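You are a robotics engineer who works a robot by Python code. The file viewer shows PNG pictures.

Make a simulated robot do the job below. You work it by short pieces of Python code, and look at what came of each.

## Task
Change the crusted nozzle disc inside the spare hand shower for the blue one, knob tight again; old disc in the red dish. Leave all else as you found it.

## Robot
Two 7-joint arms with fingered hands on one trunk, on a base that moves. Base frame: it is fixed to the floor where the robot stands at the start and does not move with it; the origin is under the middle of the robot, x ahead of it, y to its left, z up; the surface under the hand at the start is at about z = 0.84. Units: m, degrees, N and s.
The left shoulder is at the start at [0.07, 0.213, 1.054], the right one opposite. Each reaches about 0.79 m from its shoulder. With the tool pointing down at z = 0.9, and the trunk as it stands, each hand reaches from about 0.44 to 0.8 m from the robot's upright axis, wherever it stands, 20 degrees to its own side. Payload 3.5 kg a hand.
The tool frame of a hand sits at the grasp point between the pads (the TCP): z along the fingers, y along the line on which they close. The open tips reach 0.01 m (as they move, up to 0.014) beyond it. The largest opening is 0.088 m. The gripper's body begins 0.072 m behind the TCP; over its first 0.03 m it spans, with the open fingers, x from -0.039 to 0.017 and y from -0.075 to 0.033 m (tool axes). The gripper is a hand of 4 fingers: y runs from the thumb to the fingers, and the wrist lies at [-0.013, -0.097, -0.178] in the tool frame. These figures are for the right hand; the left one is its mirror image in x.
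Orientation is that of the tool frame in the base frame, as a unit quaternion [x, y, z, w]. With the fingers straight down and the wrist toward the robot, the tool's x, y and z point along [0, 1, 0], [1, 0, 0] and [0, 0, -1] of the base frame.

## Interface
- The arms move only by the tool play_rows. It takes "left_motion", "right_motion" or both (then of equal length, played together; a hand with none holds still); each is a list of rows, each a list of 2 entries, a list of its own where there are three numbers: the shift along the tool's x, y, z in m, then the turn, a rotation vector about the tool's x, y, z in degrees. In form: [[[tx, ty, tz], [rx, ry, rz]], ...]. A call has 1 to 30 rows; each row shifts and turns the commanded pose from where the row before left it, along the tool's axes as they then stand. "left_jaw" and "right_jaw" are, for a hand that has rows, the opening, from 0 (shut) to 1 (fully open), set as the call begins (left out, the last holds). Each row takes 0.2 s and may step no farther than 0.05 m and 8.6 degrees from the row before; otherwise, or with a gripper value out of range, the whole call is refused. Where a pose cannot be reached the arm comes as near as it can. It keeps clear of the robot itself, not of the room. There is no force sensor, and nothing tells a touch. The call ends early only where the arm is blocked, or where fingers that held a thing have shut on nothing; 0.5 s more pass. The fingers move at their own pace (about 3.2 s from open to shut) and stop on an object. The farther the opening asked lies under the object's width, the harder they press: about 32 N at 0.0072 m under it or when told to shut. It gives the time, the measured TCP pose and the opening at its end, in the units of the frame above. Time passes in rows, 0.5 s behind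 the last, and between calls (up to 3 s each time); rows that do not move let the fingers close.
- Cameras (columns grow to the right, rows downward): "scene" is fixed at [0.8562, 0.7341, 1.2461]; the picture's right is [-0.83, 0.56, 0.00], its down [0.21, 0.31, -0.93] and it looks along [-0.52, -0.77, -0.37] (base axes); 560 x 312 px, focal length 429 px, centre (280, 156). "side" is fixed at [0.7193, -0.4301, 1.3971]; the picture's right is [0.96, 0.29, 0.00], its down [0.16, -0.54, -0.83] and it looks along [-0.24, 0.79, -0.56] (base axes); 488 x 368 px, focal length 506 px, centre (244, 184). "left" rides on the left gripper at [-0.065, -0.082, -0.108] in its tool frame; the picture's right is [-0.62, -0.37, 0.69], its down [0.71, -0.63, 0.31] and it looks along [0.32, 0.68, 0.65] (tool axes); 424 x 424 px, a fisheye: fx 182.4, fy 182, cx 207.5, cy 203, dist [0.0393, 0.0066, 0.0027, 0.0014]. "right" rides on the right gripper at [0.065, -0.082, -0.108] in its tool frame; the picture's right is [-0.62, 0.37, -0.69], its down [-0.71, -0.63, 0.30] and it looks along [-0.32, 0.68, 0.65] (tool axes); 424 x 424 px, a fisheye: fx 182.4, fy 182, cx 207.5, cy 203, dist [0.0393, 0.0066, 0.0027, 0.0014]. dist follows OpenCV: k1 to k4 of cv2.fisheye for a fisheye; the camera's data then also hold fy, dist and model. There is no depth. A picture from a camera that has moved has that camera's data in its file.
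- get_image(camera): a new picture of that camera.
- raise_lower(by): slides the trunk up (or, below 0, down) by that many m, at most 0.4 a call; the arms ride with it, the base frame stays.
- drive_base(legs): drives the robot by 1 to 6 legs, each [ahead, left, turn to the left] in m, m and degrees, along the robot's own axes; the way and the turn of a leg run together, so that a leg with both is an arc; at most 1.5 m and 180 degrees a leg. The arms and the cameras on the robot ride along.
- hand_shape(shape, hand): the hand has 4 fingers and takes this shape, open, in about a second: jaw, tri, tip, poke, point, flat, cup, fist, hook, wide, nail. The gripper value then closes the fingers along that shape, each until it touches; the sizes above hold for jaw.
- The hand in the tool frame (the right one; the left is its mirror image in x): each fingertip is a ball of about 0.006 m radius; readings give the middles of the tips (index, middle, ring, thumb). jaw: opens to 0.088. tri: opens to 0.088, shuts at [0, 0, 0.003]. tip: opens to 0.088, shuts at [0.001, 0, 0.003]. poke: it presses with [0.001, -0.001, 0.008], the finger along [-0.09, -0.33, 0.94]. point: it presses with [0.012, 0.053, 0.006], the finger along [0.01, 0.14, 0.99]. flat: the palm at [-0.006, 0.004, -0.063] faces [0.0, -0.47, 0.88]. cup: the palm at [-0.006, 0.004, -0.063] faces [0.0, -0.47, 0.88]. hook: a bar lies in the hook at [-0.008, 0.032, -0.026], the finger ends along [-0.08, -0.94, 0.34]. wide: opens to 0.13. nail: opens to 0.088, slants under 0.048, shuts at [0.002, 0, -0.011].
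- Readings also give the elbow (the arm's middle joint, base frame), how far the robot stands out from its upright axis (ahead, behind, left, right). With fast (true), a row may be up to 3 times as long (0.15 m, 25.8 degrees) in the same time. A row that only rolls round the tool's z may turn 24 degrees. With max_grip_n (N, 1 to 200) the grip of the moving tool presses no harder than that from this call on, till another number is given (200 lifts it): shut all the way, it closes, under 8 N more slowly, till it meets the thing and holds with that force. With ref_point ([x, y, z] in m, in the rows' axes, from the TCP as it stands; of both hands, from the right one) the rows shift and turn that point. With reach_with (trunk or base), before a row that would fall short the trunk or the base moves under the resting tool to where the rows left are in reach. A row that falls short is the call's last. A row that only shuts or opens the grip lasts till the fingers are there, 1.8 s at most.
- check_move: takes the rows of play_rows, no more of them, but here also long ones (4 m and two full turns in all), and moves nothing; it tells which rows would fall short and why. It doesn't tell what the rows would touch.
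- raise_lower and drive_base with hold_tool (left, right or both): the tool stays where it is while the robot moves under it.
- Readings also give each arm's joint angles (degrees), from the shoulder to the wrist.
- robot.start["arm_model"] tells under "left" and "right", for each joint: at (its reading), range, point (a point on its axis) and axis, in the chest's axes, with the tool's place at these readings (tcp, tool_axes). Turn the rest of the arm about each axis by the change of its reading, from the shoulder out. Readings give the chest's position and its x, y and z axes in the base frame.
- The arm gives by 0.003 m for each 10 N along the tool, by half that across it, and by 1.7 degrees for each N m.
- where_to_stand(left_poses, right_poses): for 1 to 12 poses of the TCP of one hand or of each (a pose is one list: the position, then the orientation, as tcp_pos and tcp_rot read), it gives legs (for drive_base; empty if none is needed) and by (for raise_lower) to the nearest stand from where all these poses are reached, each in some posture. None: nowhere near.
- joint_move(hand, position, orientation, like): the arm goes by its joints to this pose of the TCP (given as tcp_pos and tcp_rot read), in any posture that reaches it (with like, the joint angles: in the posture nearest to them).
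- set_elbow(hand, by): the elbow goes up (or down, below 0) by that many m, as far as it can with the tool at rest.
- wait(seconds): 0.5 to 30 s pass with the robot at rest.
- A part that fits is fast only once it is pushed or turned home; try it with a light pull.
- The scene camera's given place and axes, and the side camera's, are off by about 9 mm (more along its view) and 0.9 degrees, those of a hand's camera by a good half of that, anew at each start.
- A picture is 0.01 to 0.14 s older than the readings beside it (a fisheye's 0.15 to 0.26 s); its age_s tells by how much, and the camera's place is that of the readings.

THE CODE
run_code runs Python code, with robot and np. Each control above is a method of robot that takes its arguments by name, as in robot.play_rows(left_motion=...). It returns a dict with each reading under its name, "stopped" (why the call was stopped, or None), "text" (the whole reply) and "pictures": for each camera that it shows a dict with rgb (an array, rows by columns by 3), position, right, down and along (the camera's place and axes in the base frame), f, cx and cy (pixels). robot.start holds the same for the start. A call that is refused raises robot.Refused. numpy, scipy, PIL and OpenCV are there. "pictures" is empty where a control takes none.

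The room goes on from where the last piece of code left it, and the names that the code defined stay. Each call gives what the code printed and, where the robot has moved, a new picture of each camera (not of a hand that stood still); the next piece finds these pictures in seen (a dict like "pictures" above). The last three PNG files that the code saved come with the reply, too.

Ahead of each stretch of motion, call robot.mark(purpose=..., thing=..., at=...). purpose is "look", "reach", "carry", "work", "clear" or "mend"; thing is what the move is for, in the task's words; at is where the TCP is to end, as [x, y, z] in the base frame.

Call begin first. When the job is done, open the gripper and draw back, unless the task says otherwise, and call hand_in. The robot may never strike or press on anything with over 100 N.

Request:
begin()

```text
The code runs in /workdir/runs/start0.
t: 0.0
left_tcp_pos: [0.4073, 0.3882, 1.0151]
left_tcp_rot: [0.707, 0.707, 0.0, -0.001]
left_finger_gap: 0.0876
left_shape: jaw
left_fingertips: [[-0.0049, 0.0488, 0.0021], [0.0098, 0.0499, 0.0034], [0.0231, 0.0502, 0.0007], [0.0, -0.0499, 0.0013]]
left_joint angles: [160.4, -7.5, -62.9, 120.6, -54.7, -17.9, -20.7]
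left_elbow: [0.1842, 0.1975, 1.3273]
right_tcp_pos: [0.5071, -0.0821, 0.9767]
right_tcp_rot: [0.708, 0.707, 0.0, -0.001]
right_finger_gap: 0.0878
right_shape: jaw
right_fingertips: [[0.0052, 0.0481, 0.0012], [-0.0092, 0.0495, 0.0029], [-0.0239, 0.0494, -0.0003], [-0.0008, -0.0502, 0.0009]]
right_joint angles: [160.1, 0.1, 28.0, 113.0, 23.8, -12.2, 10.7]
right_elbow: [0.1962, -0.2008, 1.3214]
trunk travel left (down, up): [-0.617, 0.223]
robot x, y, heading: [-0.0016, -0.0006, 0.1]
stands out: [0.571, 0.265, 0.447, 0.273]
chest position: [0.003, 0.0004, 1.0538]
chest axes: [[1.0, 0.0, -0.0024], [0.0, 1.0, -0.0007], [0.0024, 0.0007, 1.0]]
at 0 s; pictures: scene, right, left, side
```

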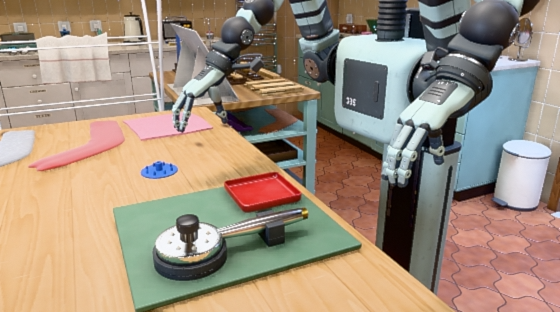

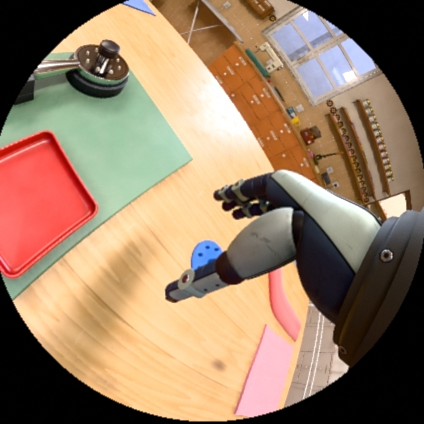

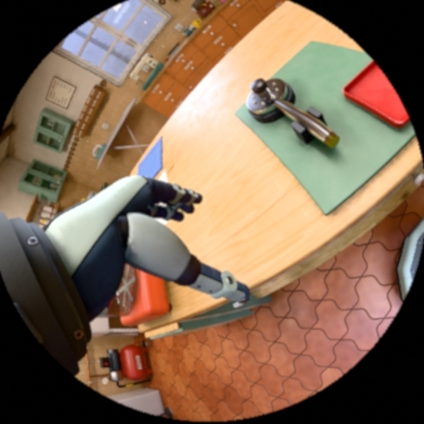

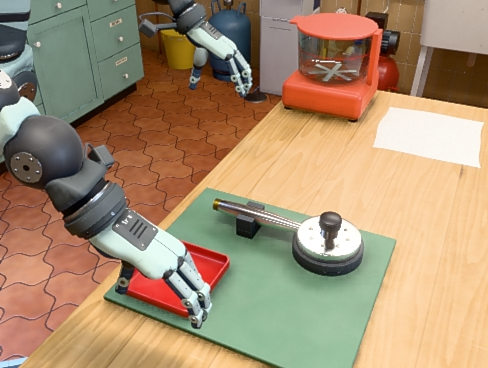

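```python
from PIL import Image
import cv2
print(robot.start.keys())
P=robot.start['pictures']
for k,v in P.items():
    print(k,{a:b for a,b in v.items() if a!='rgb'})
print(robot.start['arm_model'])
def crop(p,box,s,name):
    im=Image.fromarray(np.asarray(p['rgb']).astype(np.uint8)).crop(box)
    im=im.resize((im.width*s,im.height*s),Image.BICUBIC); im.save(name)
crop(P['scene'],(120,150,320,300),5,'a.png')
crop(P['side'],(200,180,380,290),6,'b.png')
crop(P['right'],(20,20,150,120),7,'c.png')
```

```text
dict_keys(['stopped', 'text', 't', 'left_tcp_pos', 'left_tcp_rot', 'left_finger_gap', 'left_shape', 'left_fingertips', 'left_joint angles', 'left_elbow', 'right_tcp_pos', 'right_tcp_rot', 'right_finger_gap', 'right_shape', 'right_fingertips', 'right_joint angles', 'right_elbow', 'trunk travel left (down, up)', 'robot x, y, heading', 'stands out', 'chest position', 'chest axes', 'pictures', 'arm_model'])
scene {'position': array([0.8562, 0.7341, 1.2461]), 'right': array([-0.8253,  0.5648,  0.    ]), 'down': array([ 0.2105,  0.3076, -0.9279]), 'along': array([-0.5241, -0.7658, -0.3727]), 'f': 428.6, 'cx': 280.0, 'cy': 156.0, 'age_s': 0.021}
right {'position': array([ 0.4239, -0.0165,  1.083 ]), 'right': array([ 0.3692, -0.6191,  0.6931]), 'down': array([-0.6307, -0.7147, -0.3023]), 'along': array([ 0.6825, -0.3256, -0.6544]), 'f': 182.4, 'cx': 207.5, 'cy': 203.0, 'fy': 182.0, 'dist': array([0.0393, 0.0066, 0.0027, 0.0014]), 'model': 'fisheye', 'age_s': 0.16}
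left {'position': array([0.3234, 0.3218, 1.1226]), 'right': array([-0.3704, -0.6197, -0.692 ]), 'down': array([-0.6302,  0.7149, -0.3029]), 'along': array([ 0.6824,  0.3239, -0.6553]), 'f': 182.4, 'cx': 207.5, 'cy': 203.0, 'fy': 182.0, 'dist': array([0.0393, 0.0066, 0.0027, 0.0014]), 'model': 'fisheye', 'age_s': 0.193}
side {'position': array([ 0.7193, -0.4301,  1.3971]), 'right': array([0.9572, 0.2894, 0.    ]), 'down': array([ 0.1627, -0.5382, -0.8269]), 'along': array([-0.2393,  0.7915, -0.5623]), 'f': 505.5, 'cx': 244.0, 'cy': 184.0, 'age_s': 0.022}
{'left': {'at': [160.42, -7.52, -62.87, 120.62, -54.67, -17.91, -20.72], 'range': [[-66.0, 170.0], [-23.0, 147.0], [-147.0, 147.0], [2.0, 144.0], [-84.0, 84.0], [-115.0, 115.0], [-172.0, 172.0]], 'point': [[0.0674, 0.1446, 0.0004], [0.0674, 0.2121, 0.0005], [0.0967, 0.2004, 0.0832], [0.1784, 0.1988, 0.2751], [0.2456, 0.3916, 0.1844], [0.3038, 0.3995, 0.1422], [0.3371, 0.3995, 0.0984]], 'axis': [[0.0, -1.0, -0.0007], [-0.943, -0.0003, 0.3328], [-0.3299, 0.1316, -0.9348], [-0.8194, 0.4519, 0.3528], [0.5228, 0.3362, 0.7834], [0.2819, -0.9354, 0.2134], [-0.6048, -0.0006, 0.7964]], 'slides': [False, False, False, False, False, False, False], 'tcp': [0.4014, 0.387, -0.0353], 'tool_axes': [[-0.0001, 1.0, 0.0007], [1.0, 0.0001, 0.0038], [0.0038, 0.0007, -1.0]]}, 'right': {'at': [160.07, 0.1, 27.95, 113.03, 23.75, -12.2, 10.72], 'range': [[-66.0, 170.0], [-23.0, 147.0], [-147.0, 147.0], [2.0, 144.0], [-84.0, 84.0], [-115.0, 115.0], [-172.0, 172.0]], 'point': [[0.0674, -0.1462, 0.0002], [0.0674, -0.2137, 0.0002], [0.0974, -0.2139, 0.0835], [0.1914, -0.2009, 0.2692], [0.35, -0.0998, 0.1485], [0.4047, -0.0969, 0.1014], [0.438, -0.0968, 0.0576]], 'axis': [[0.0, -1.0, -0.0007], [0.9409, 0.0003, -0.3386], [0.3386, -0.0025, 0.9409], [-0.4405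, 0.8832, 0.1609], [-0.6369, -0.1811, -0.7494], [0.1483, -0.9826, 0.1114], [0.605, 0.001, -0.7963]], 'slides': [False, False, False, False, False, False, False], 'tcp': [0.5023, -0.084, -0.0761], 'tool_axes': [[-0.0003, 1.0, 0.0011], [1.0, 0.0002, 0.0039], [0.0039, 0.0011, -1.0]]}}
at 0 s; pictures: a.png, b.png, c.png
```

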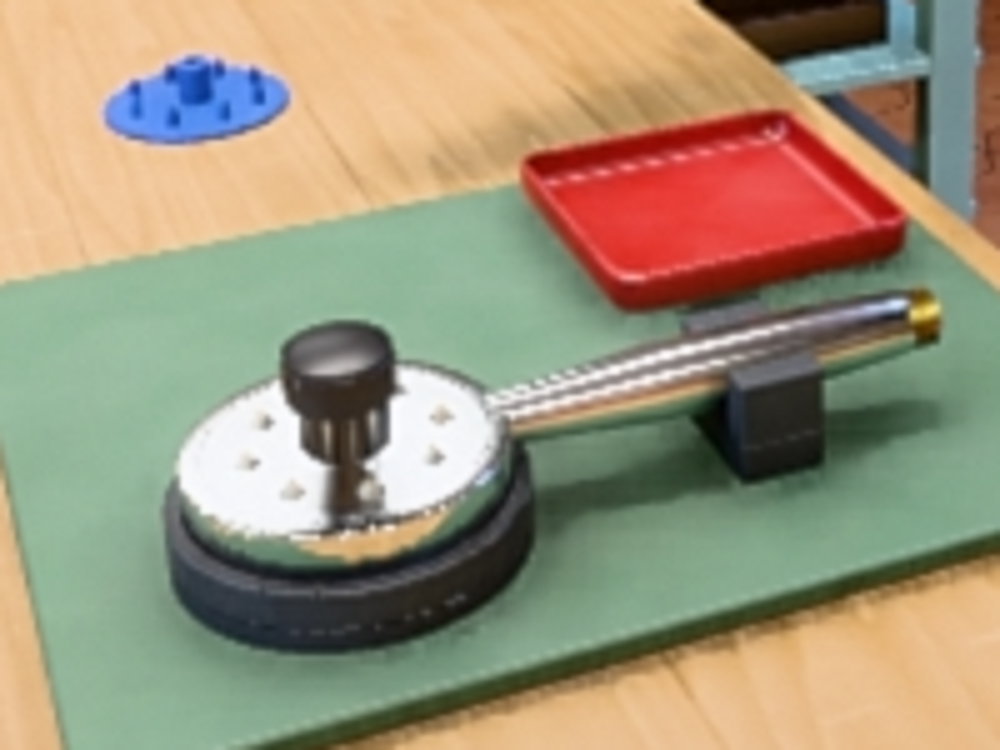

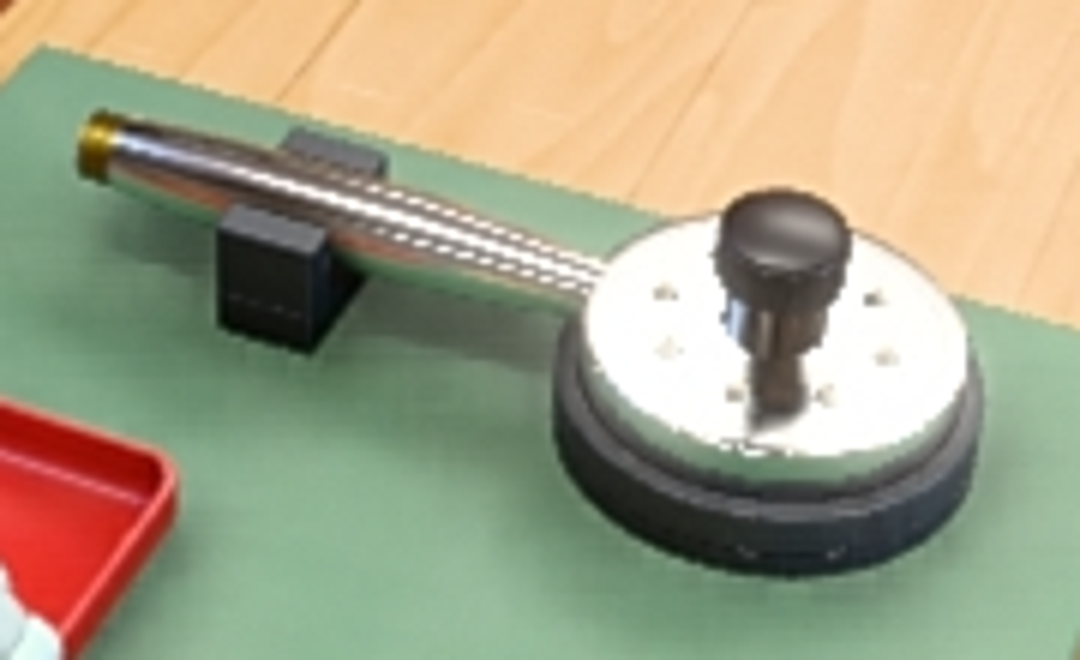

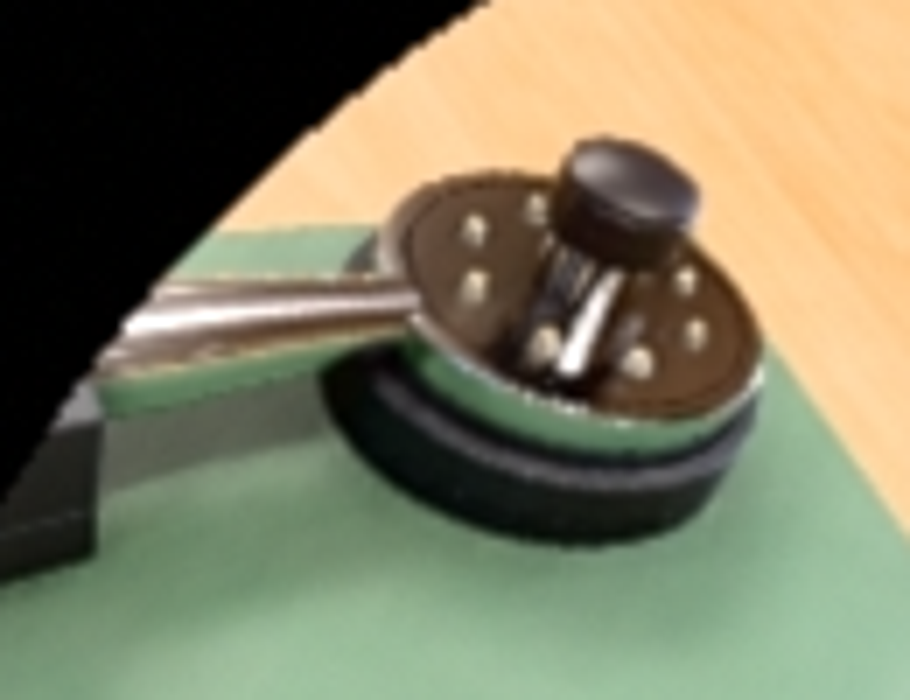

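```python
from scipy.spatial.transform import Rotation as Rot
from scipy.optimize import least_squares
def ray(p,u,v):
    if p.get('model')=='fisheye':
        x=(u-p['cx'])/p['f']; y=(v-p['cy'])/p['fy']
        td=np.hypot(x,y); th=td; k=p['dist']
        for _ in range(20):
            th=td/(1+k[0]*th**2+k[1]*th**4+k[2]*th**6+k[3]*th**8)
        d=np.array([x/td*np.sin(th),y/td*np.sin(th),np.cos(th)])
    else:
        d=np.array([(u-p['cx'])/p['f'],(v-p['cy'])/p['f'],1.]); d/=np.linalg.norm(d)
    R=np.array([p['right'],p['down'],p['along']]).T
    return np.array(p['position']),R@d
def proj(p,X):
    X=np.atleast_2d(X)
    R=np.array([p['right'],p['down'],p['along']])
    c=(X-np.array(p['position']))@R.T
    if p.get('model')=='fisheye':
        r=np.hypot(c[:,0],c[:,1]); th=np.arctan2(r,c[:,2]); k=p['dist']
        td=th*(1+k[0]*th**2+k[1]*th**4+k[2]*th**6+k[3]*th**8)
        return np.stack([p['cx']+p['f']*td*c[:,0]/r,p['cy']+p['fy']*td*c[:,1]/r],1)
    return np.stack([p['cx']+p['f']*c[:,0]/c[:,2],p['cy']+p['f']*c[:,1]/c[:,2]],1)
def onz(p,u,v,z):
    o,d=ray(p,u,v); return o+d*(z-o[2])/d[2]
def tri(obs):
    A=np.zeros((3,3)); b=np.zeros(3); rs=[ray(*o) for o in obs]
    for o,d in rs:
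        M=np.eye(3)-np.outer(d,d); A+=M; b+=M@o
    X=np.linalg.solve(A,b)
    return X,[round(float(np.linalg.norm(np.cross(X-o,d))),4) for o,d in rs]
np.set_printoptions(precision=4,suppress=True)
crop(P['left'],(230,60,360,170),7,'a.png')
crop(P['right'],(150,160,290,320),6,'b.png')
crop(P['scene'],(130,150,190,190),16,'c.png')
kn=[(P['scene'],120+338/5,150+348/5),(P['side'],200+785/6,180+228/6),(P['right'],20+634/7,20+180/7)]
print(tri(kn))
for z in (.84,.85): print(onz(P['scene'],120+197/5,150+103/5,z), onz(P['right'],207,257,z))
```

```text
(array([0.6631, 0.1951, 0.9191]), [0.0082, 0.0068, 0.0018])
[ 0.5702 -0.1842  0.84  ] [ 0.5828 -0.1923  0.84  ]
[ 0.5773 -0.1616  0.85  ] [ 0.5762 -0.1851  0.85  ]
at 0 s; pictures: a.png, b.png, c.png
```

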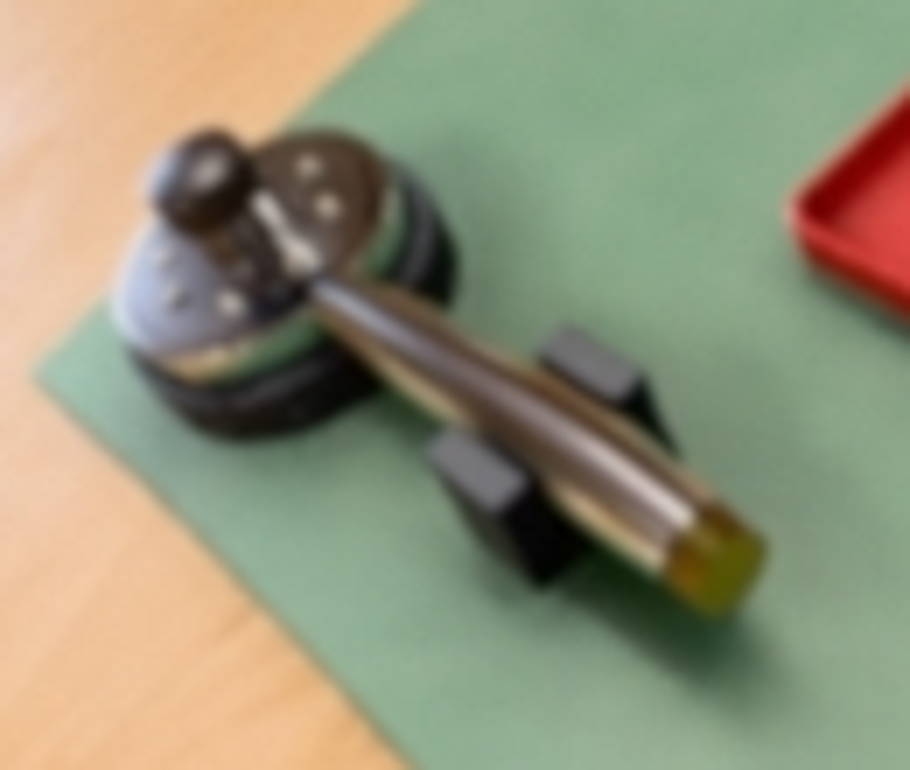

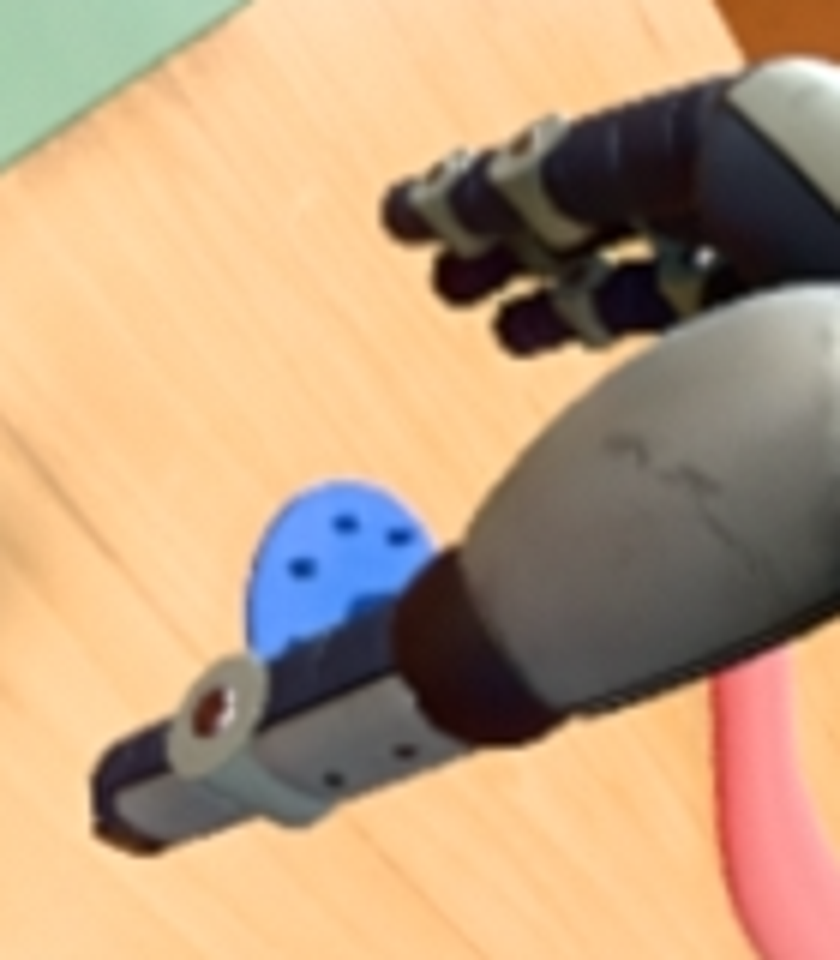

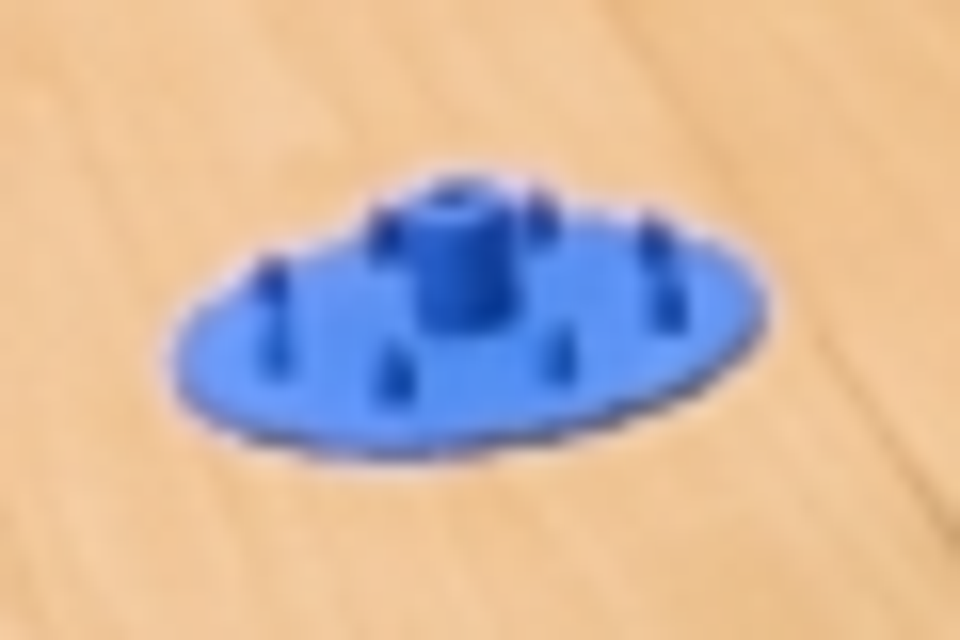

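```python
from PIL import ImageDraw
def tiles(items,name,half=12,s=12,cols=4):
    # items: (picture,u,v) ; continuous coordinates with origin at the picture's corner
    W=2*half*s; rows=(len(items)+cols-1)//cols
    out=Image.new('RGB',(cols*(W+4),rows*(W+4)),'white')
    for i,(p,u,v) in enumerate(items):
        im=Image.fromarray(np.asarray(p['rgb']).astype(np.uint8))
        t=im.transform((W,W),Image.AFFINE,(1/s,0,u-half,0,1/s,v-half),Image.BICUBIC)
        d=ImageDraw.Draw(t); c=W/2
        for a,b in (((c-14,c),(c-4,c)),((c+4,c),(c+14,c)),((c,c-14),(c,c-4)),((c,c+4),(c,c+14))): d.line([a,b],fill=(255,0,255))
        d.text((3,3),f'{i}: {u:.1f},{v:.1f}',fill=(255,255,0))
        out.paste(t,((i%cols)*(W+4),(i//cols)*(W+4)))
    out.save(name)
def avgimg(cam,n=6):
    ps=[robot.get_image(camera=cam)['pictures'][cam] for _ in range(n)]
    p=dict(ps[-1]); p['rgb']=np.mean([np.asarray(q['rgb'],float) for q in ps],0); 
    return p
r=robot.get_image(camera='scene'); print(r.keys(), r.get('t'))
print(np.abs(r['pictures']['scene']['rgb'].astype(float)-P['scene']['rgb']).mean())
S,D,L,Rr=P['scene'],P['side'],P['left'],P['right']
tiles([(S,113,208),(S,135,309),(S,361,243),(D,208,187),(D,396,239),(D,104,296),(L,235,113),(L,326,213),(L,311,41),(Rr,192,159),(Rr,13,298),(S,284,171)],'a.png')
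def tipsW(r,h):
    R=Rot.from_quat(r[h+'_tcp_rot']); return np.array(r[h+'_tcp_pos'])+R.apply(r[h+'_fingertips'])
it=[]
for p in (S,D):
    for h in ('left','right'):
        for uv in proj(p,tipsW(robot.start,h)): it.append((p,*uv))
tiles(it,'b.png',half=16,s=8)
it=[]
for p,h in ((L,'left'),(Rr,'right')):
    for uv in proj(p,tipsW(robot.start,h)): it.append((p,*uv))
tiles(it,'c.png',half=16,s=8)
```

```text
dict_keys(['stopped', 'text', 'taken', 'pictures']) None
0.7960145757020757
at 0 s; pictures: a.png, b.png, c.png
```

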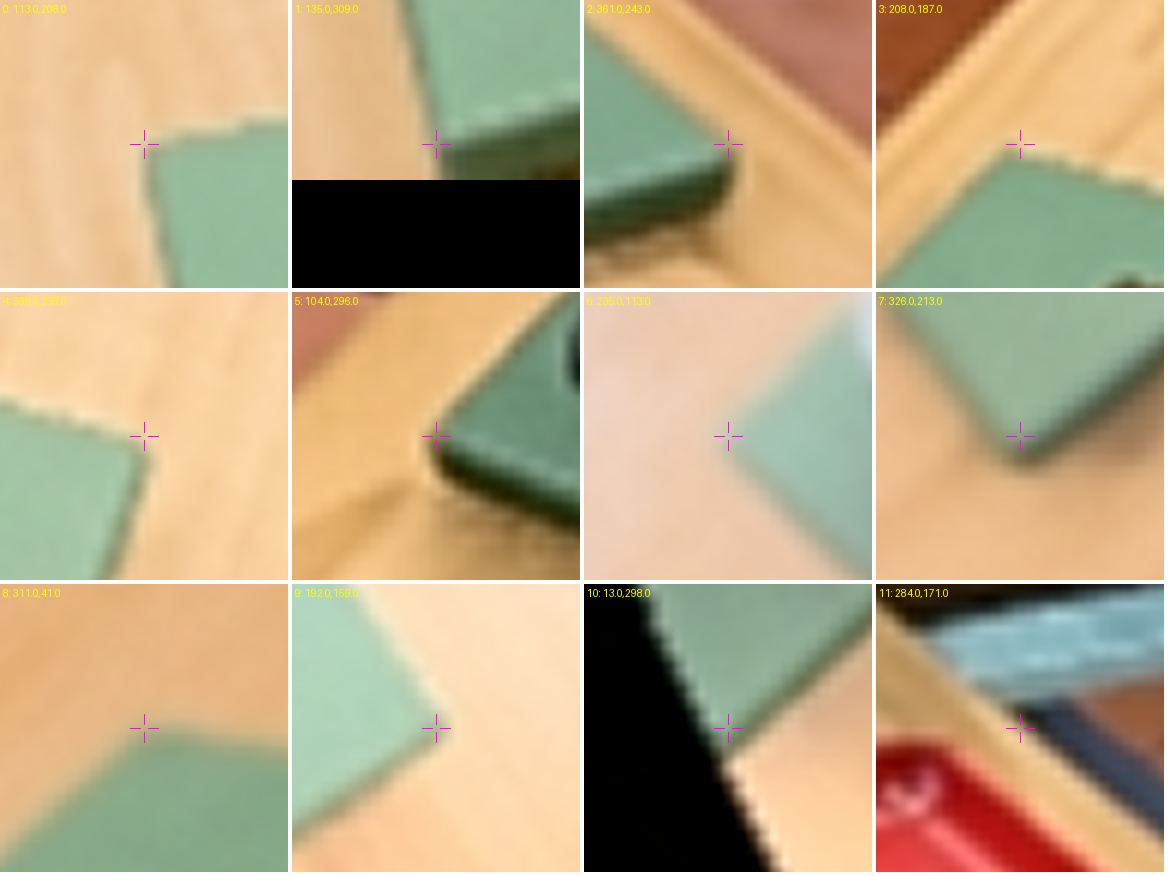

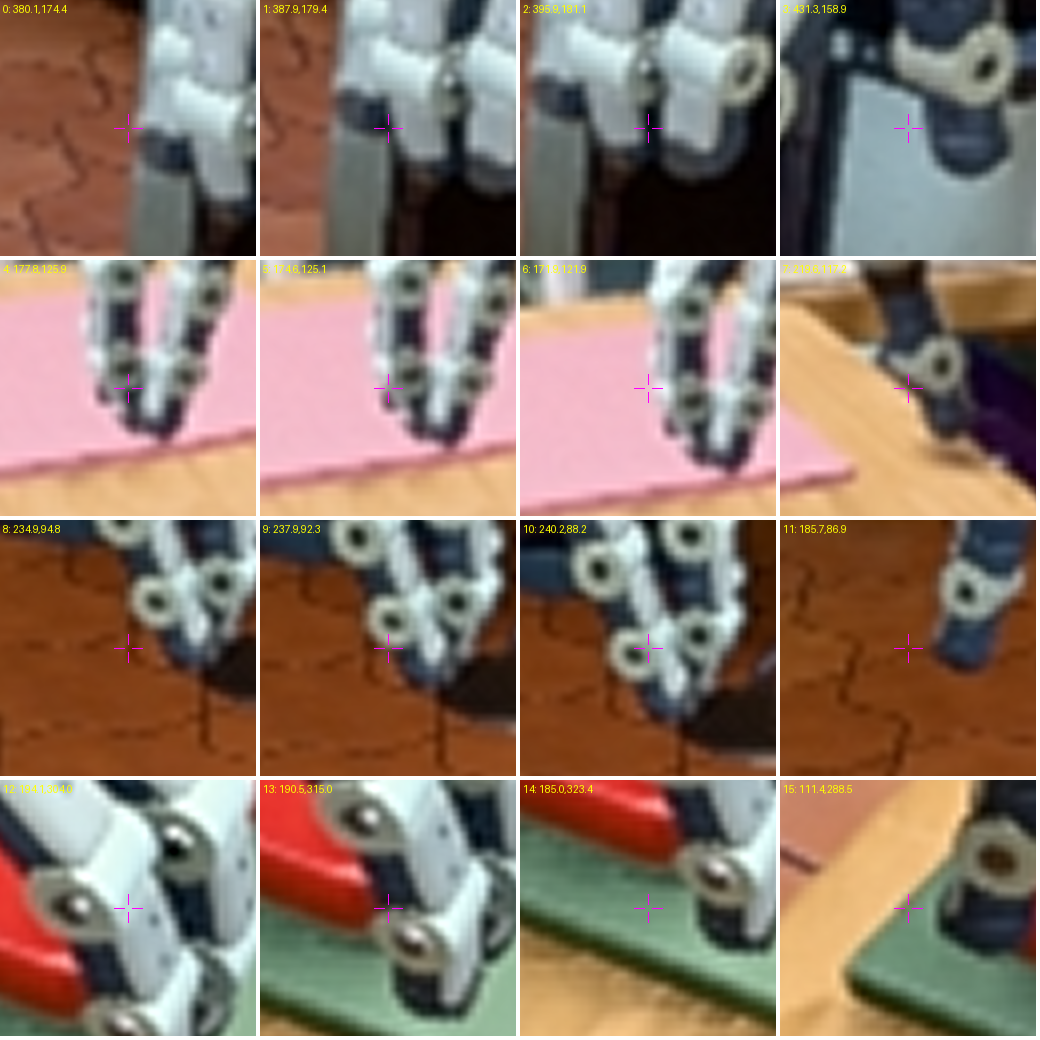

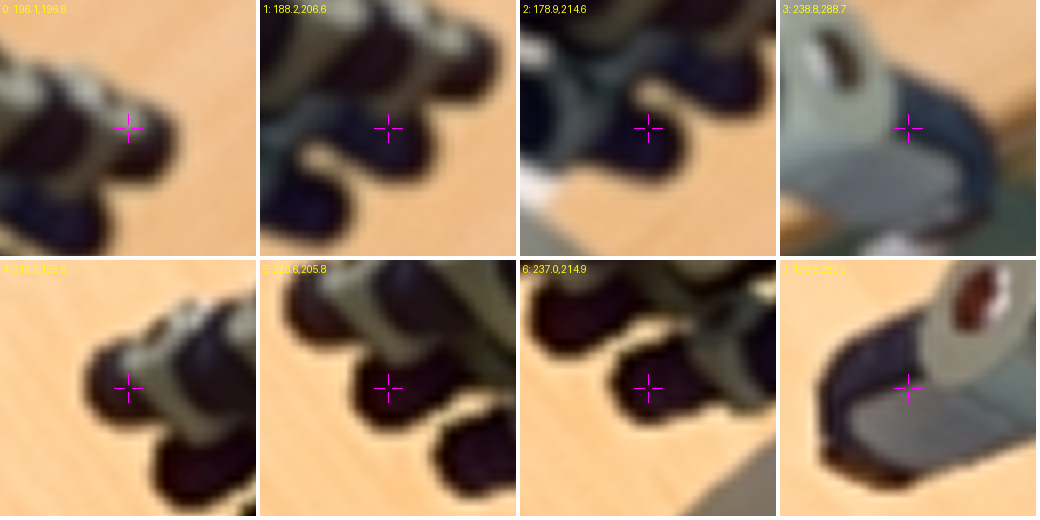

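```python
def corr(p,x):
    q=dict(p); R=np.array([p['right'],p['down'],p['along']]).T
    U,_,Vt=np.linalg.svd(R); R=U@Vt
    q['position']=np.array(p['position'])+R@x[:3]
    R2=R@Rot.from_rotvec(x[3:6]).as_matrix()
    q['right'],q['down'],q['along']=R2.T
    return q
tl=tipsW(robot.start,'left'); tr=tipsW(robot.start,'right')
known=[('scene',S,tl[3],proj(S,tl[3])[0]+[7.7,1.5],1),('scene',S,tl[2],proj(S,tl[2])[0]+[7.0,2.1],1),('scene',S,tl[0],proj(S,tl[0])[0]+[6.2,1.6],1),
('scene',S,tr[3],proj(S,tr[3])[0]+[5,3.4],1),('scene',S,tr[0],proj(S,tr[0])[0]+[4.3,3.7],1),
('side',D,tl[3],proj(D,tl[3])[0]+[7.3,-.4],1),('side',D,tl[0],proj(D,tl[0])[0]+[7.7,-.4],1),('side',D,tr[2],proj(D,tr[2])[0]+[10.9,.5],1),('side',D,tr[3],proj(D,tr[3])[0]+[10.3,.5],1),
('left',L,tl[0],proj(L,tl[0])[0]+[.6,1.6],1),('left',L,tl[1],proj(L,tl[1])[0]+[.6,1.6],1),('left',L,tl[2],proj(L,tl[2])[0]+[0,2.0],1),
('right',Rr,tr[0],proj(Rr,tr[0])[0]+[.2,-.4],1),('right',Rr,tr[1],proj(Rr,tr[1])[0]+[.7,.1],1),('right',Rr,tr[2],proj(Rr,tr[2])[0]+[.6,-.6],1)]
s5=lambda u,v:(120+u/5,150+v/5); d6=lambda u,v:(200+u/6,180+v/6); l7=lambda u,v:(230+u/7,60+v/7); r7=lambda u,v:(20+u/7,20+v/7)
feats={'A':[('scene',S,(113,208)),('left',L,(310.5,40.3)),('right',Rr,(192.3,159.2))],
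'B':[('scene',S,(135.3,309.3)),('side',D,(396.6,239.7)),('left',L,(234.8,113))],
'C':[('scene',S,(361.8,243.5)),('side',D,(207,187.2)),('left',L,(325.7,214))],
'E':[('side',D,(103.5,296.3))],
'K':[('scene',S,(187.6,219.8)),('side',D,(330.8,218.2)),('right',Rr,(110.6,45.7)),('left',L,(258.6,84.6))],
'f1':[('scene',S,s5(745,391)),('side',D,d6(388,153)),('left',L,l7(428,452))],
'f2':[('scene',S,s5(823,373)),('side',D,d6(293,127)),('left',L,l7(500,512))],
'f3':[('side',D,d6(316,253)),('left',L,l7(568,326)),('scene',S,s5(680,315))],
'f4':[('side',D,d6(219,226)),('left',L,l7(645,372)),('scene',S,s5(756,299))],
}
cams=['scene','side','left','right']
def BA(feats,known,verbose=True):
    names=list(feats)
    X0=[]
    for n in names:
        o=feats[n]
        X0.append(tri([(p,*uv) for c,p,uv in o])[0] if len(o)>1 else onz(o[0][1],*o[0][2],.846))
    x0=np.r_[np.zeros(24),np.ravel(X0)]
    def f(x):
        C={c:x[6*i:6*i+6] for i,c in enumerate(cams)}; X=dict(zip(names,x[24:].reshape(-1,3)))
        r=[]
        for n in names:
            for c,p,uv in feats[n]: r+=list((proj(corr(p,C[c]),X[n])[0]-uv)/.5)
        for c,p,W,uv,s in known: r+=list((proj(corr(p,C[c]),W)[0]-uv)/s)
        for c in cams:
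            k=1 if c in('scene','side') else .55
            r+=list(C[c][:3]/(np.array([.005,.005,.008])*k))+list(C[c][3:]/np.radians(.6*k))
        r+=[(X[a][2]-X['A'][2])/.0003 for a in 'BCE']
        r+=list((X['A']+X['C']-X['B']-X['E'])[:2]/.0003)+[np.dot(X['A']-X['B'],X['C']-X['B'])/.0001]
        return np.array(r)
    s=least_squares(f,x0,x_scale=.01)
    x=s.x; sd=np.sqrt(np.diag(np.linalg.inv(s.jac.T@s.jac)))
    C={c:x[6*i:6*i+6] for i,c in enumerate(cams)}; X=dict(zip(names,x[24:].reshape(-1,3)))
    if verbose:
        print('cost',s.cost,len(s.fun)); print(np.round(s.fun,1))
        for c in cams: print(c,C[c][:3],np.degrees(C[c][3:]))
        for i,n in enumerate(names): print(n,X[n],sd[24+3*i:27+3*i])
    return C,X
CAL,XP=BA(feats,known)
```

```text
cost 20.406842866793603 112
[-0.3  0.7  2.   1.2  0.7 -0.1  0.2 -0.5  0.6 -0.3 -0.6  0.3 -0.5 -0.2
 -0.2 -0.   0.2  0.4  0.4 -0.2  0.1  0.6 -0.3  0.1 -0.7  0.5 -1.4 -1.5
 -0.9 -0.7 -0.5  0.2 -0.4  1.2  0.4 -1.   0.5  0.9 -0.3  0.5 -0.8  0.
 -0.6 -1.3  0.5  1.2  0.1 -0.   0.1 -0.7  0.5  0.6 -0.1  0.4 -0.   0.1
  0.4  0.5 -0.5 -0.9 -0.  -1.2  0.3 -0.3  0.1 -0.5 -0.1 -0.1 -0.1 -0.2
  0.4  0.2  0.4  0.1  1.  -0.3  0.3 -0.3 -0.2 -0.5 -0.1  0.4  0.3  0.5
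  1.1  0.8 -1.3  0.1 -1.2 -0.1  0.4 -0.2 -0.9  0.3 -0.1 -0.4 -0.   0.5
 -0.8  0.2 -0.3  0.2  0.6 -0.2  0.7 -1.4 -0.4 -0.  -0.   0.1  0.1  0. ]
scene [0.0013 0.0025 0.0087] [ 0.5064 -0.7525  0.082 ]
side [-0.006  -0.0007  0.0029] [-0.1117 -0.5507  0.2004]
left [-0.0002 -0.0012 -0.0002] [ 0.1698 -0.2492  0.0696]
right [-0.0009  0.0005  0.0027] [-0.0544  0.2169 -0.4553]
A [ 0.7157 -0.0535  0.8511] [0.0012 0.0011 0.0009]
B [0.7611 0.249  0.8509] [0.0012 0.0011 0.0009]
C [0.4086 0.3019 0.8511] [0.0009 0.0008 0.0009]
E [ 0.3631 -0.0006  0.851 ] [0.0011 0.0011 0.0009]
K [0.6563 0.1855 0.9196] [0.001  0.0011 0.0008]
f1 [0.5411 0.2281 0.8886] [0.0009 0.0009 0.0009]
f2 [0.513  0.2323 0.888 ] [0.0009 0.0009 0.0009]
f3 [0.5344 0.1789 0.8894] [0.0009 0.001  0.0009]
f4 [0.5067 0.1829 0.8893] [0.0008 0.001  0.0009]
at 0 s; pictures: none, as the robot has not moved
```

```python
def cp(pics,c): return corr(pics[c],CAL[c])
def circ(c,r,z,n=90):
    a=np.linspace(0,2*np.pi,n); return np.stack([c[0]+r*np.cos(a),c[1]+r*np.sin(a),np.full(n,z)],1)
def virt(p,X,half=.06,W=600,curves=(),pts=(),gamma=1.0,up=(0,0,1)):
    # virtual upright pinhole view centred on X, +-half metres at X's distance
    o=np.array(p['position']); a=np.array(X)-o; dist=np.linalg.norm(a); a/=dist
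    rt=np.cross(a,up); rt/=np.linalg.norm(rt); dn=np.cross(a,rt)
    f=W/2*dist/half
    uu,vv=np.meshgrid(np.arange(W)+.5-W/2,np.arange(W)+.5-W/2)
    Pp=o+a+uu.reshape(-1,1)/f*rt+vv.reshape(-1,1)/f*dn
    m=(proj(p,Pp)-.5).astype(np.float32).reshape(W,W,2)
    im=cv2.remap(np.asarray(p['rgb']).astype(np.float32),m[...,0],m[...,1],cv2.INTER_CUBIC)
    im=(np.clip(im/255,0,1)**gamma*255).astype(np.uint8)
    v=dict(position=o,right=rt,down=dn,along=a,f=f,cx=W/2,cy=W/2,rgb=im)
    I=Image.fromarray(im); d=ImageDraw.Draw(I)
    cols=[(255,0,255),(0,255,255),(255,255,0),(255,0,0),(0,255,0)]
    for i,cv in enumerate(curves):
        for q in proj(v,cv): d.ellipse([q[0]-.7,q[1]-.7,q[0]+.7,q[1]+.7],fill=cols[i%5])
    if len(pts):
        for q in proj(v,np.array(pts)):
            d.line([(q[0]-4,q[1]),(q[0]+4,q[1])],fill=(255,0,0)); d.line([(q[0],q[1]-4),(q[0],q[1]+4)],fill=(255,0,0))
    v['I']=I
    return v
def sheet(vs,name,cols=2):
    W=vs[0]['I'].width; rows=(len(vs)+cols-1)//cols
    out=Image.new('RGB',(cols*W,rows*W))
    for i,v in enumerate(vs): out.paste(v['I'],((i%cols)*W,(i//cols)*W))
    out.save(name)
K=XP['K']
vs=[virt(cp(P,c),[K[0],K[1],.89],.065,gamma=.7) for c in cams]; sheet(vs,'a.png')
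cv=[circ(K,.016,.918),circ(K,.016,.904),circ(K,.013,.885),circ(K,.05,.885),circ(K,.056,.851)]
vs2=[virt(cp(P,c),[K[0],K[1],.89],.065,curves=cv,gamma=.7) for c in cams]; sheet(vs2,'b.png')
```

```text
at 0 s; pictures: a.png, b.png
```

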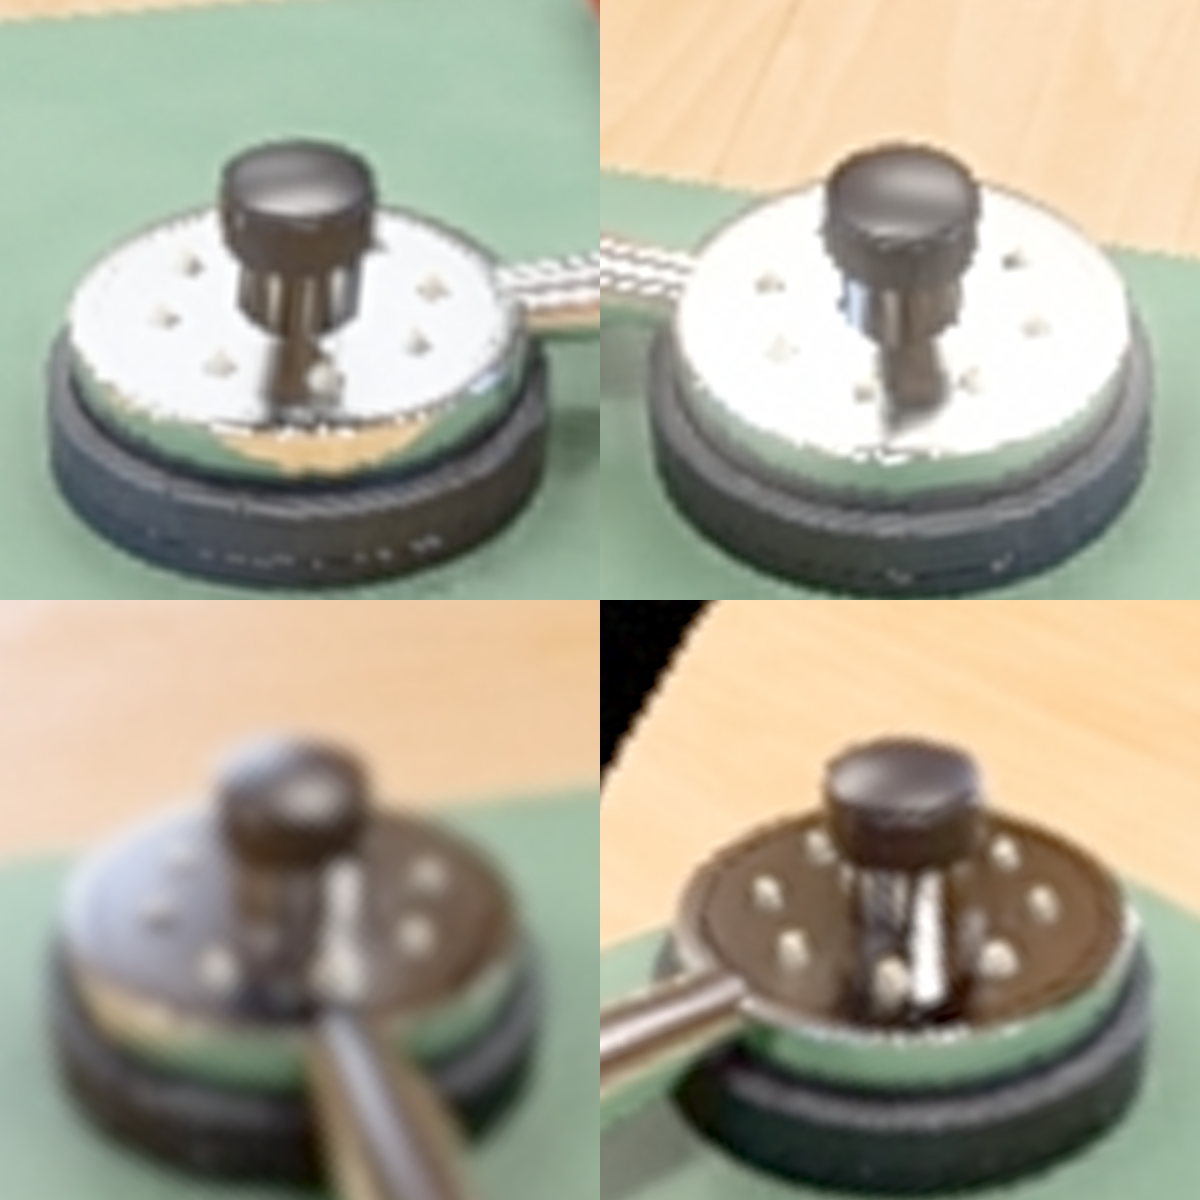

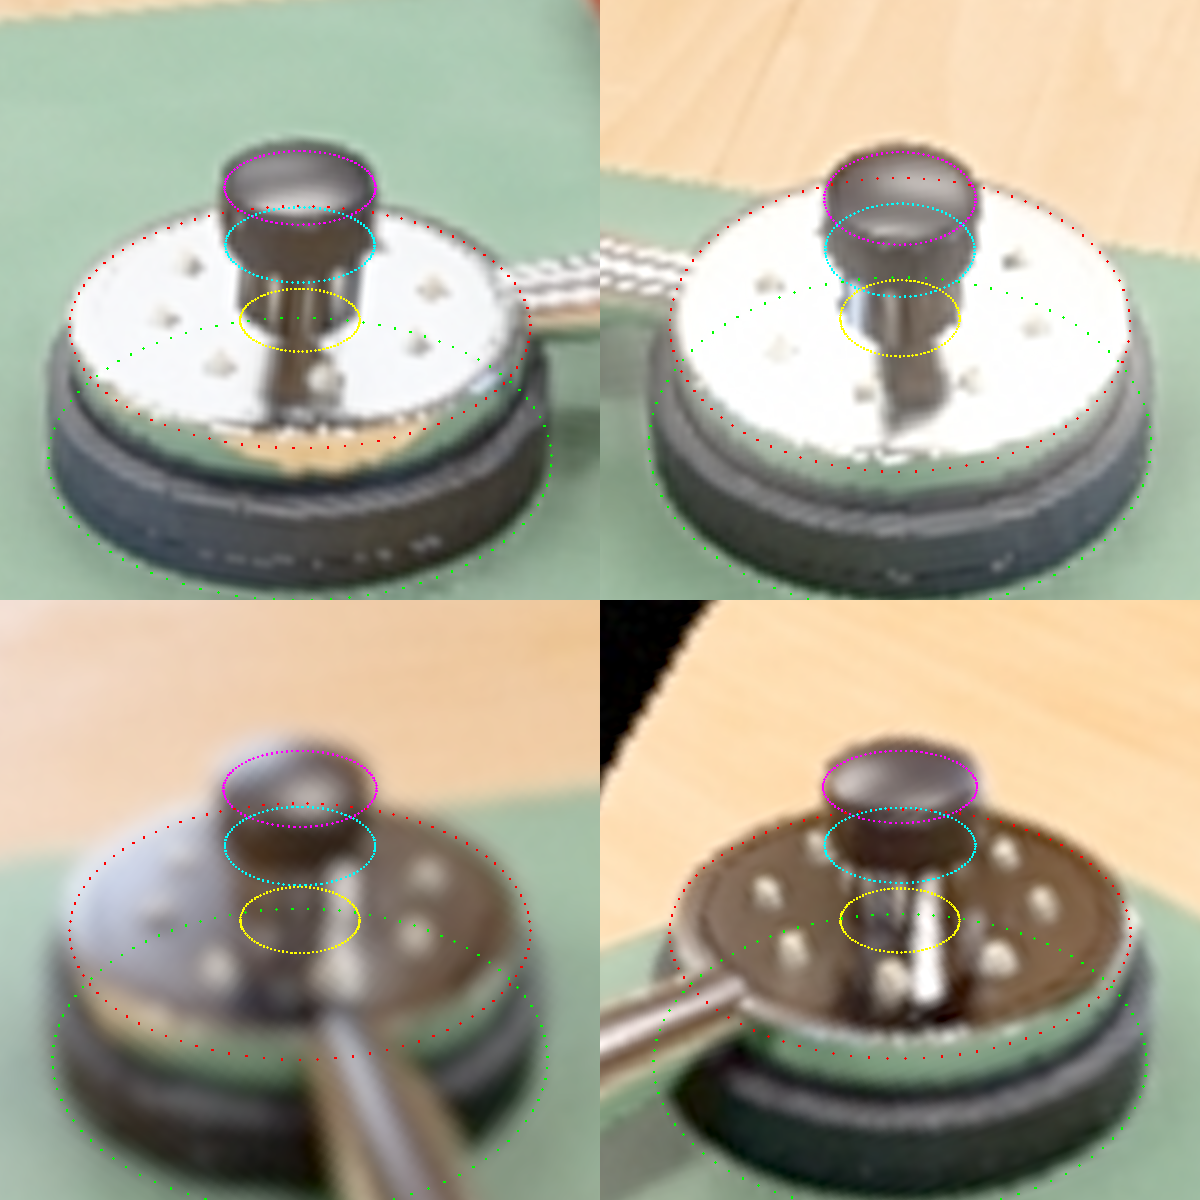

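```python
noz={'scene':[(190,265),(165,318),(220,365),(325,378),(418,343),(432,290)],'side':[(168,284),(180,350),(265,392),(370,382),(437,327),(415,260)],'left':[(157,312),(217,368),(333,377),(417,333),(428,272)],'right':[(166,290),(191,347),(290,377),(398,357),(441,302),(403,250)]}
for c,v in zip(cams,vs):
    q=np.array([onz(v,*uv,.889) for uv in noz[c]])-K
    print(c,np.hypot(q[:,0],q[:,1]),np.round(np.degrees(np.arctan2(q[:,1],q[:,0]))%45,1))
R0=Rot.from_matrix(np.array([[0,1,0],[1,0,0],[0,0,-1.]]))
def RY(psi): return Rot.from_euler('z',psi,degrees=True)*R0
def rel(a,b):
    return [list(map(float,a[1].inv().apply(np.array(b[0])-a[0]))),list(map(float,(a[1].inv()*b[1]).as_rotvec(degrees=True)))]
def rows_of(start,poses):
    out=[];a=start
    for b in poses: out.append(rel(a,b)); a=b
    return out
def meas(r,h): return (np.array(r[h+'_tcp_pos']),Rot.from_quat(r[h+'_tcp_rot']))
CMD={h:meas(robot.start,h) for h in('left','right')}
G=np.array([K[0],K[1],.914])
for sg in(1,-1):
    ps=[(G,RY(sg*a)) for a in range(0,181,10)]
    print(robot.check_move(left_motion=rows_of(CMD['left'],ps))['text'])
print(robot.check_move(right_motion=rows_of(CMD['right'],[(np.array([K[0],K[1],.895]),RY(30))]))['text'])
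Sc=cp(P,'scene')
print('dish',[onz(Sc,*s5(*uv),.867) for uv in [(520,160),(790,110),(910,215),(620,285)]])
for z in(.84,.843,.846):print(onz(Sc,130+468/16,150+335/16,z))
```

```text
scene [0.0295 0.0296 0.0298 0.0302 0.0297 0.0294] [36.  36.6 36.  35.2 37.8 36.8]
side [0.0296 0.03   0.0303 0.03   0.0305 0.0295] [37.1 36.6 36.1 34.8 35.2 36.1]
left [0.031  0.0297 0.0283 0.0273 0.0313] [28.8 32.5 36.7 43.3  2.3]
right [0.03   0.0284 0.0281 0.029  0.0307 0.0332] [30.1 33.  37.1 40.5 42.7 40.9]
left hand would fall short: row 11, 12, 13, 14, 15, 16, 17, 18, 19 (row 11: the arm is stretched; short by 0.002 m and 5.0 degrees; no clear posture reaches the last pose from here; it does with the base 0.2 m ahead and 0.0 to the left; with reach_with the robot looks for a place from which the rows are in reach)
left fingertips at the last pose, as now bent (base frame): [[0.605, 0.19, 0.914], [0.604, 0.176, 0.913], [0.604, 0.162, 0.916], [0.704, 0.185, 0.915]]
left hand would fall short: row 10, 11, 12, 13, 14, 15, 16, 17, 18, 19 (row 10: the arm would meet the robot's body; short by 0.0 m and 10.0 degrees; no clear posture reaches the last pose from here; it does with the base 0.2 m ahead and 0.0 to the left; with reach_with the robot looks for a place from which the rows are in reach)
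left fingertips at the last pose, as now bent (base frame): [[0.605, 0.19, 0.914], [0.604, 0.176, 0.913], [0.604, 0.162, 0.916], [0.704, 0.185, 0.915]]
right hand would fall short: row 1 (row 1: the arm would meet the robot's body; short by 0.061 m and 5.0 degrees; no clear posture reaches the last pose from here; it does with the base 0.1 m ahead and 0.0 to the left; it does with the tool turned by [15.0, -26.0, 0.0] degrees about the base axes; with reach_with the robot looks for a place from which the rows are in reach)
right fingertips at the last pose, as now bent (base frame): [[0.695, 0.213, 0.892], [0.703, 0.202, 0.891], [0.71, 0.19, 0.894], [0.612, 0.159, 0.893]]
dish [array([ 0.5009, -0.0092,  0.867 ]), array([0.3799, 0.011 , 0.867 ]), array([0.398 , 0.1235, 0.867 ]), array([0.5201, 0.1099, 0.867 ])]
[ 0.5738 -0.2054  0.84  ]
[ 0.5759 -0.1984  0.843 ]
[ 0.578  -0.1914  0.846 ]
at 0 s; pictures: scene, side
```

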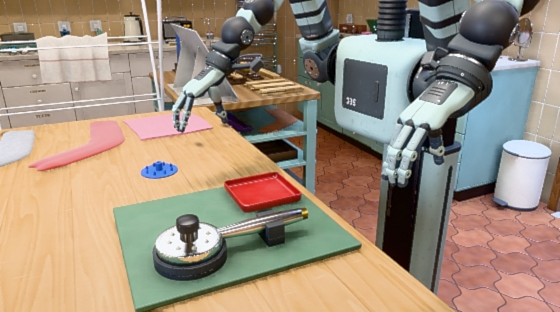

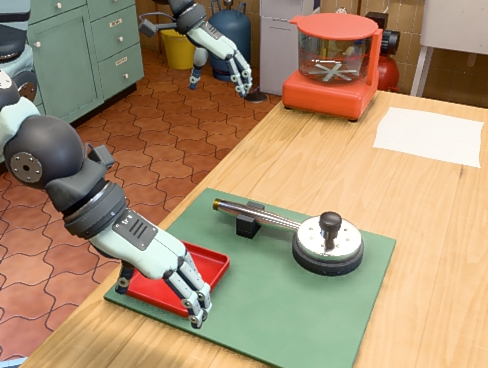

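```python
def pl(p,psi): return [list(map(float,p)),list(map(float,RY(psi).as_quat()))]
def pf(p,psi): return list(map(float,p))+list(map(float,RY(psi).as_quat()))
lp=[pf(G,-90),pf(G,0),pf(G,95),pf([.62,.36,.855],0)]
rp=[pf([K[0],K[1],.89],30),pf([K[0],K[1],.95],30),pf([.45,.058,.868],30),pf([.576,-.198,.855],0),pf([K[0],K[1],.89],10),pf([K[0],K[1],.89],50)]
try:
    print(robot.where_to_stand(left_poses=lp,right_poses=rp))
except Exception as e: print(e)
Dc=cp(P,'side'); Lc=cp(P,'left'); Rc=cp(P,'right')
print([onz(Dc,*uv,.843) for uv in[(30,358),(281,103)]],[onz(Sc,*uv,.843) for uv in[(450,310),(205,108)]])
v=virt(Lc,[.35,.1,.4],.7,W=800); v['I'].save('a.png')
```

```text
{'stopped': None, 'text': 'legs: [[0.15, 0.375, 0.0], [0.0, 0.0, -30.0]]\nby: 0.0', 'legs': [[0.15, 0.375, 0.0], [0.0, 0.0, -30.0]], 'by': 0.0, 'pictures': {}}
[array([ 0.3214, -0.1171,  0.843 ]), array([0.4519, 0.7173, 0.843 ])] [array([0.4143, 0.4751, 0.843 ]), array([ 0.2485, -0.6621,  0.843 ])]
at 0 s; pictures: scene, side, a.png
```

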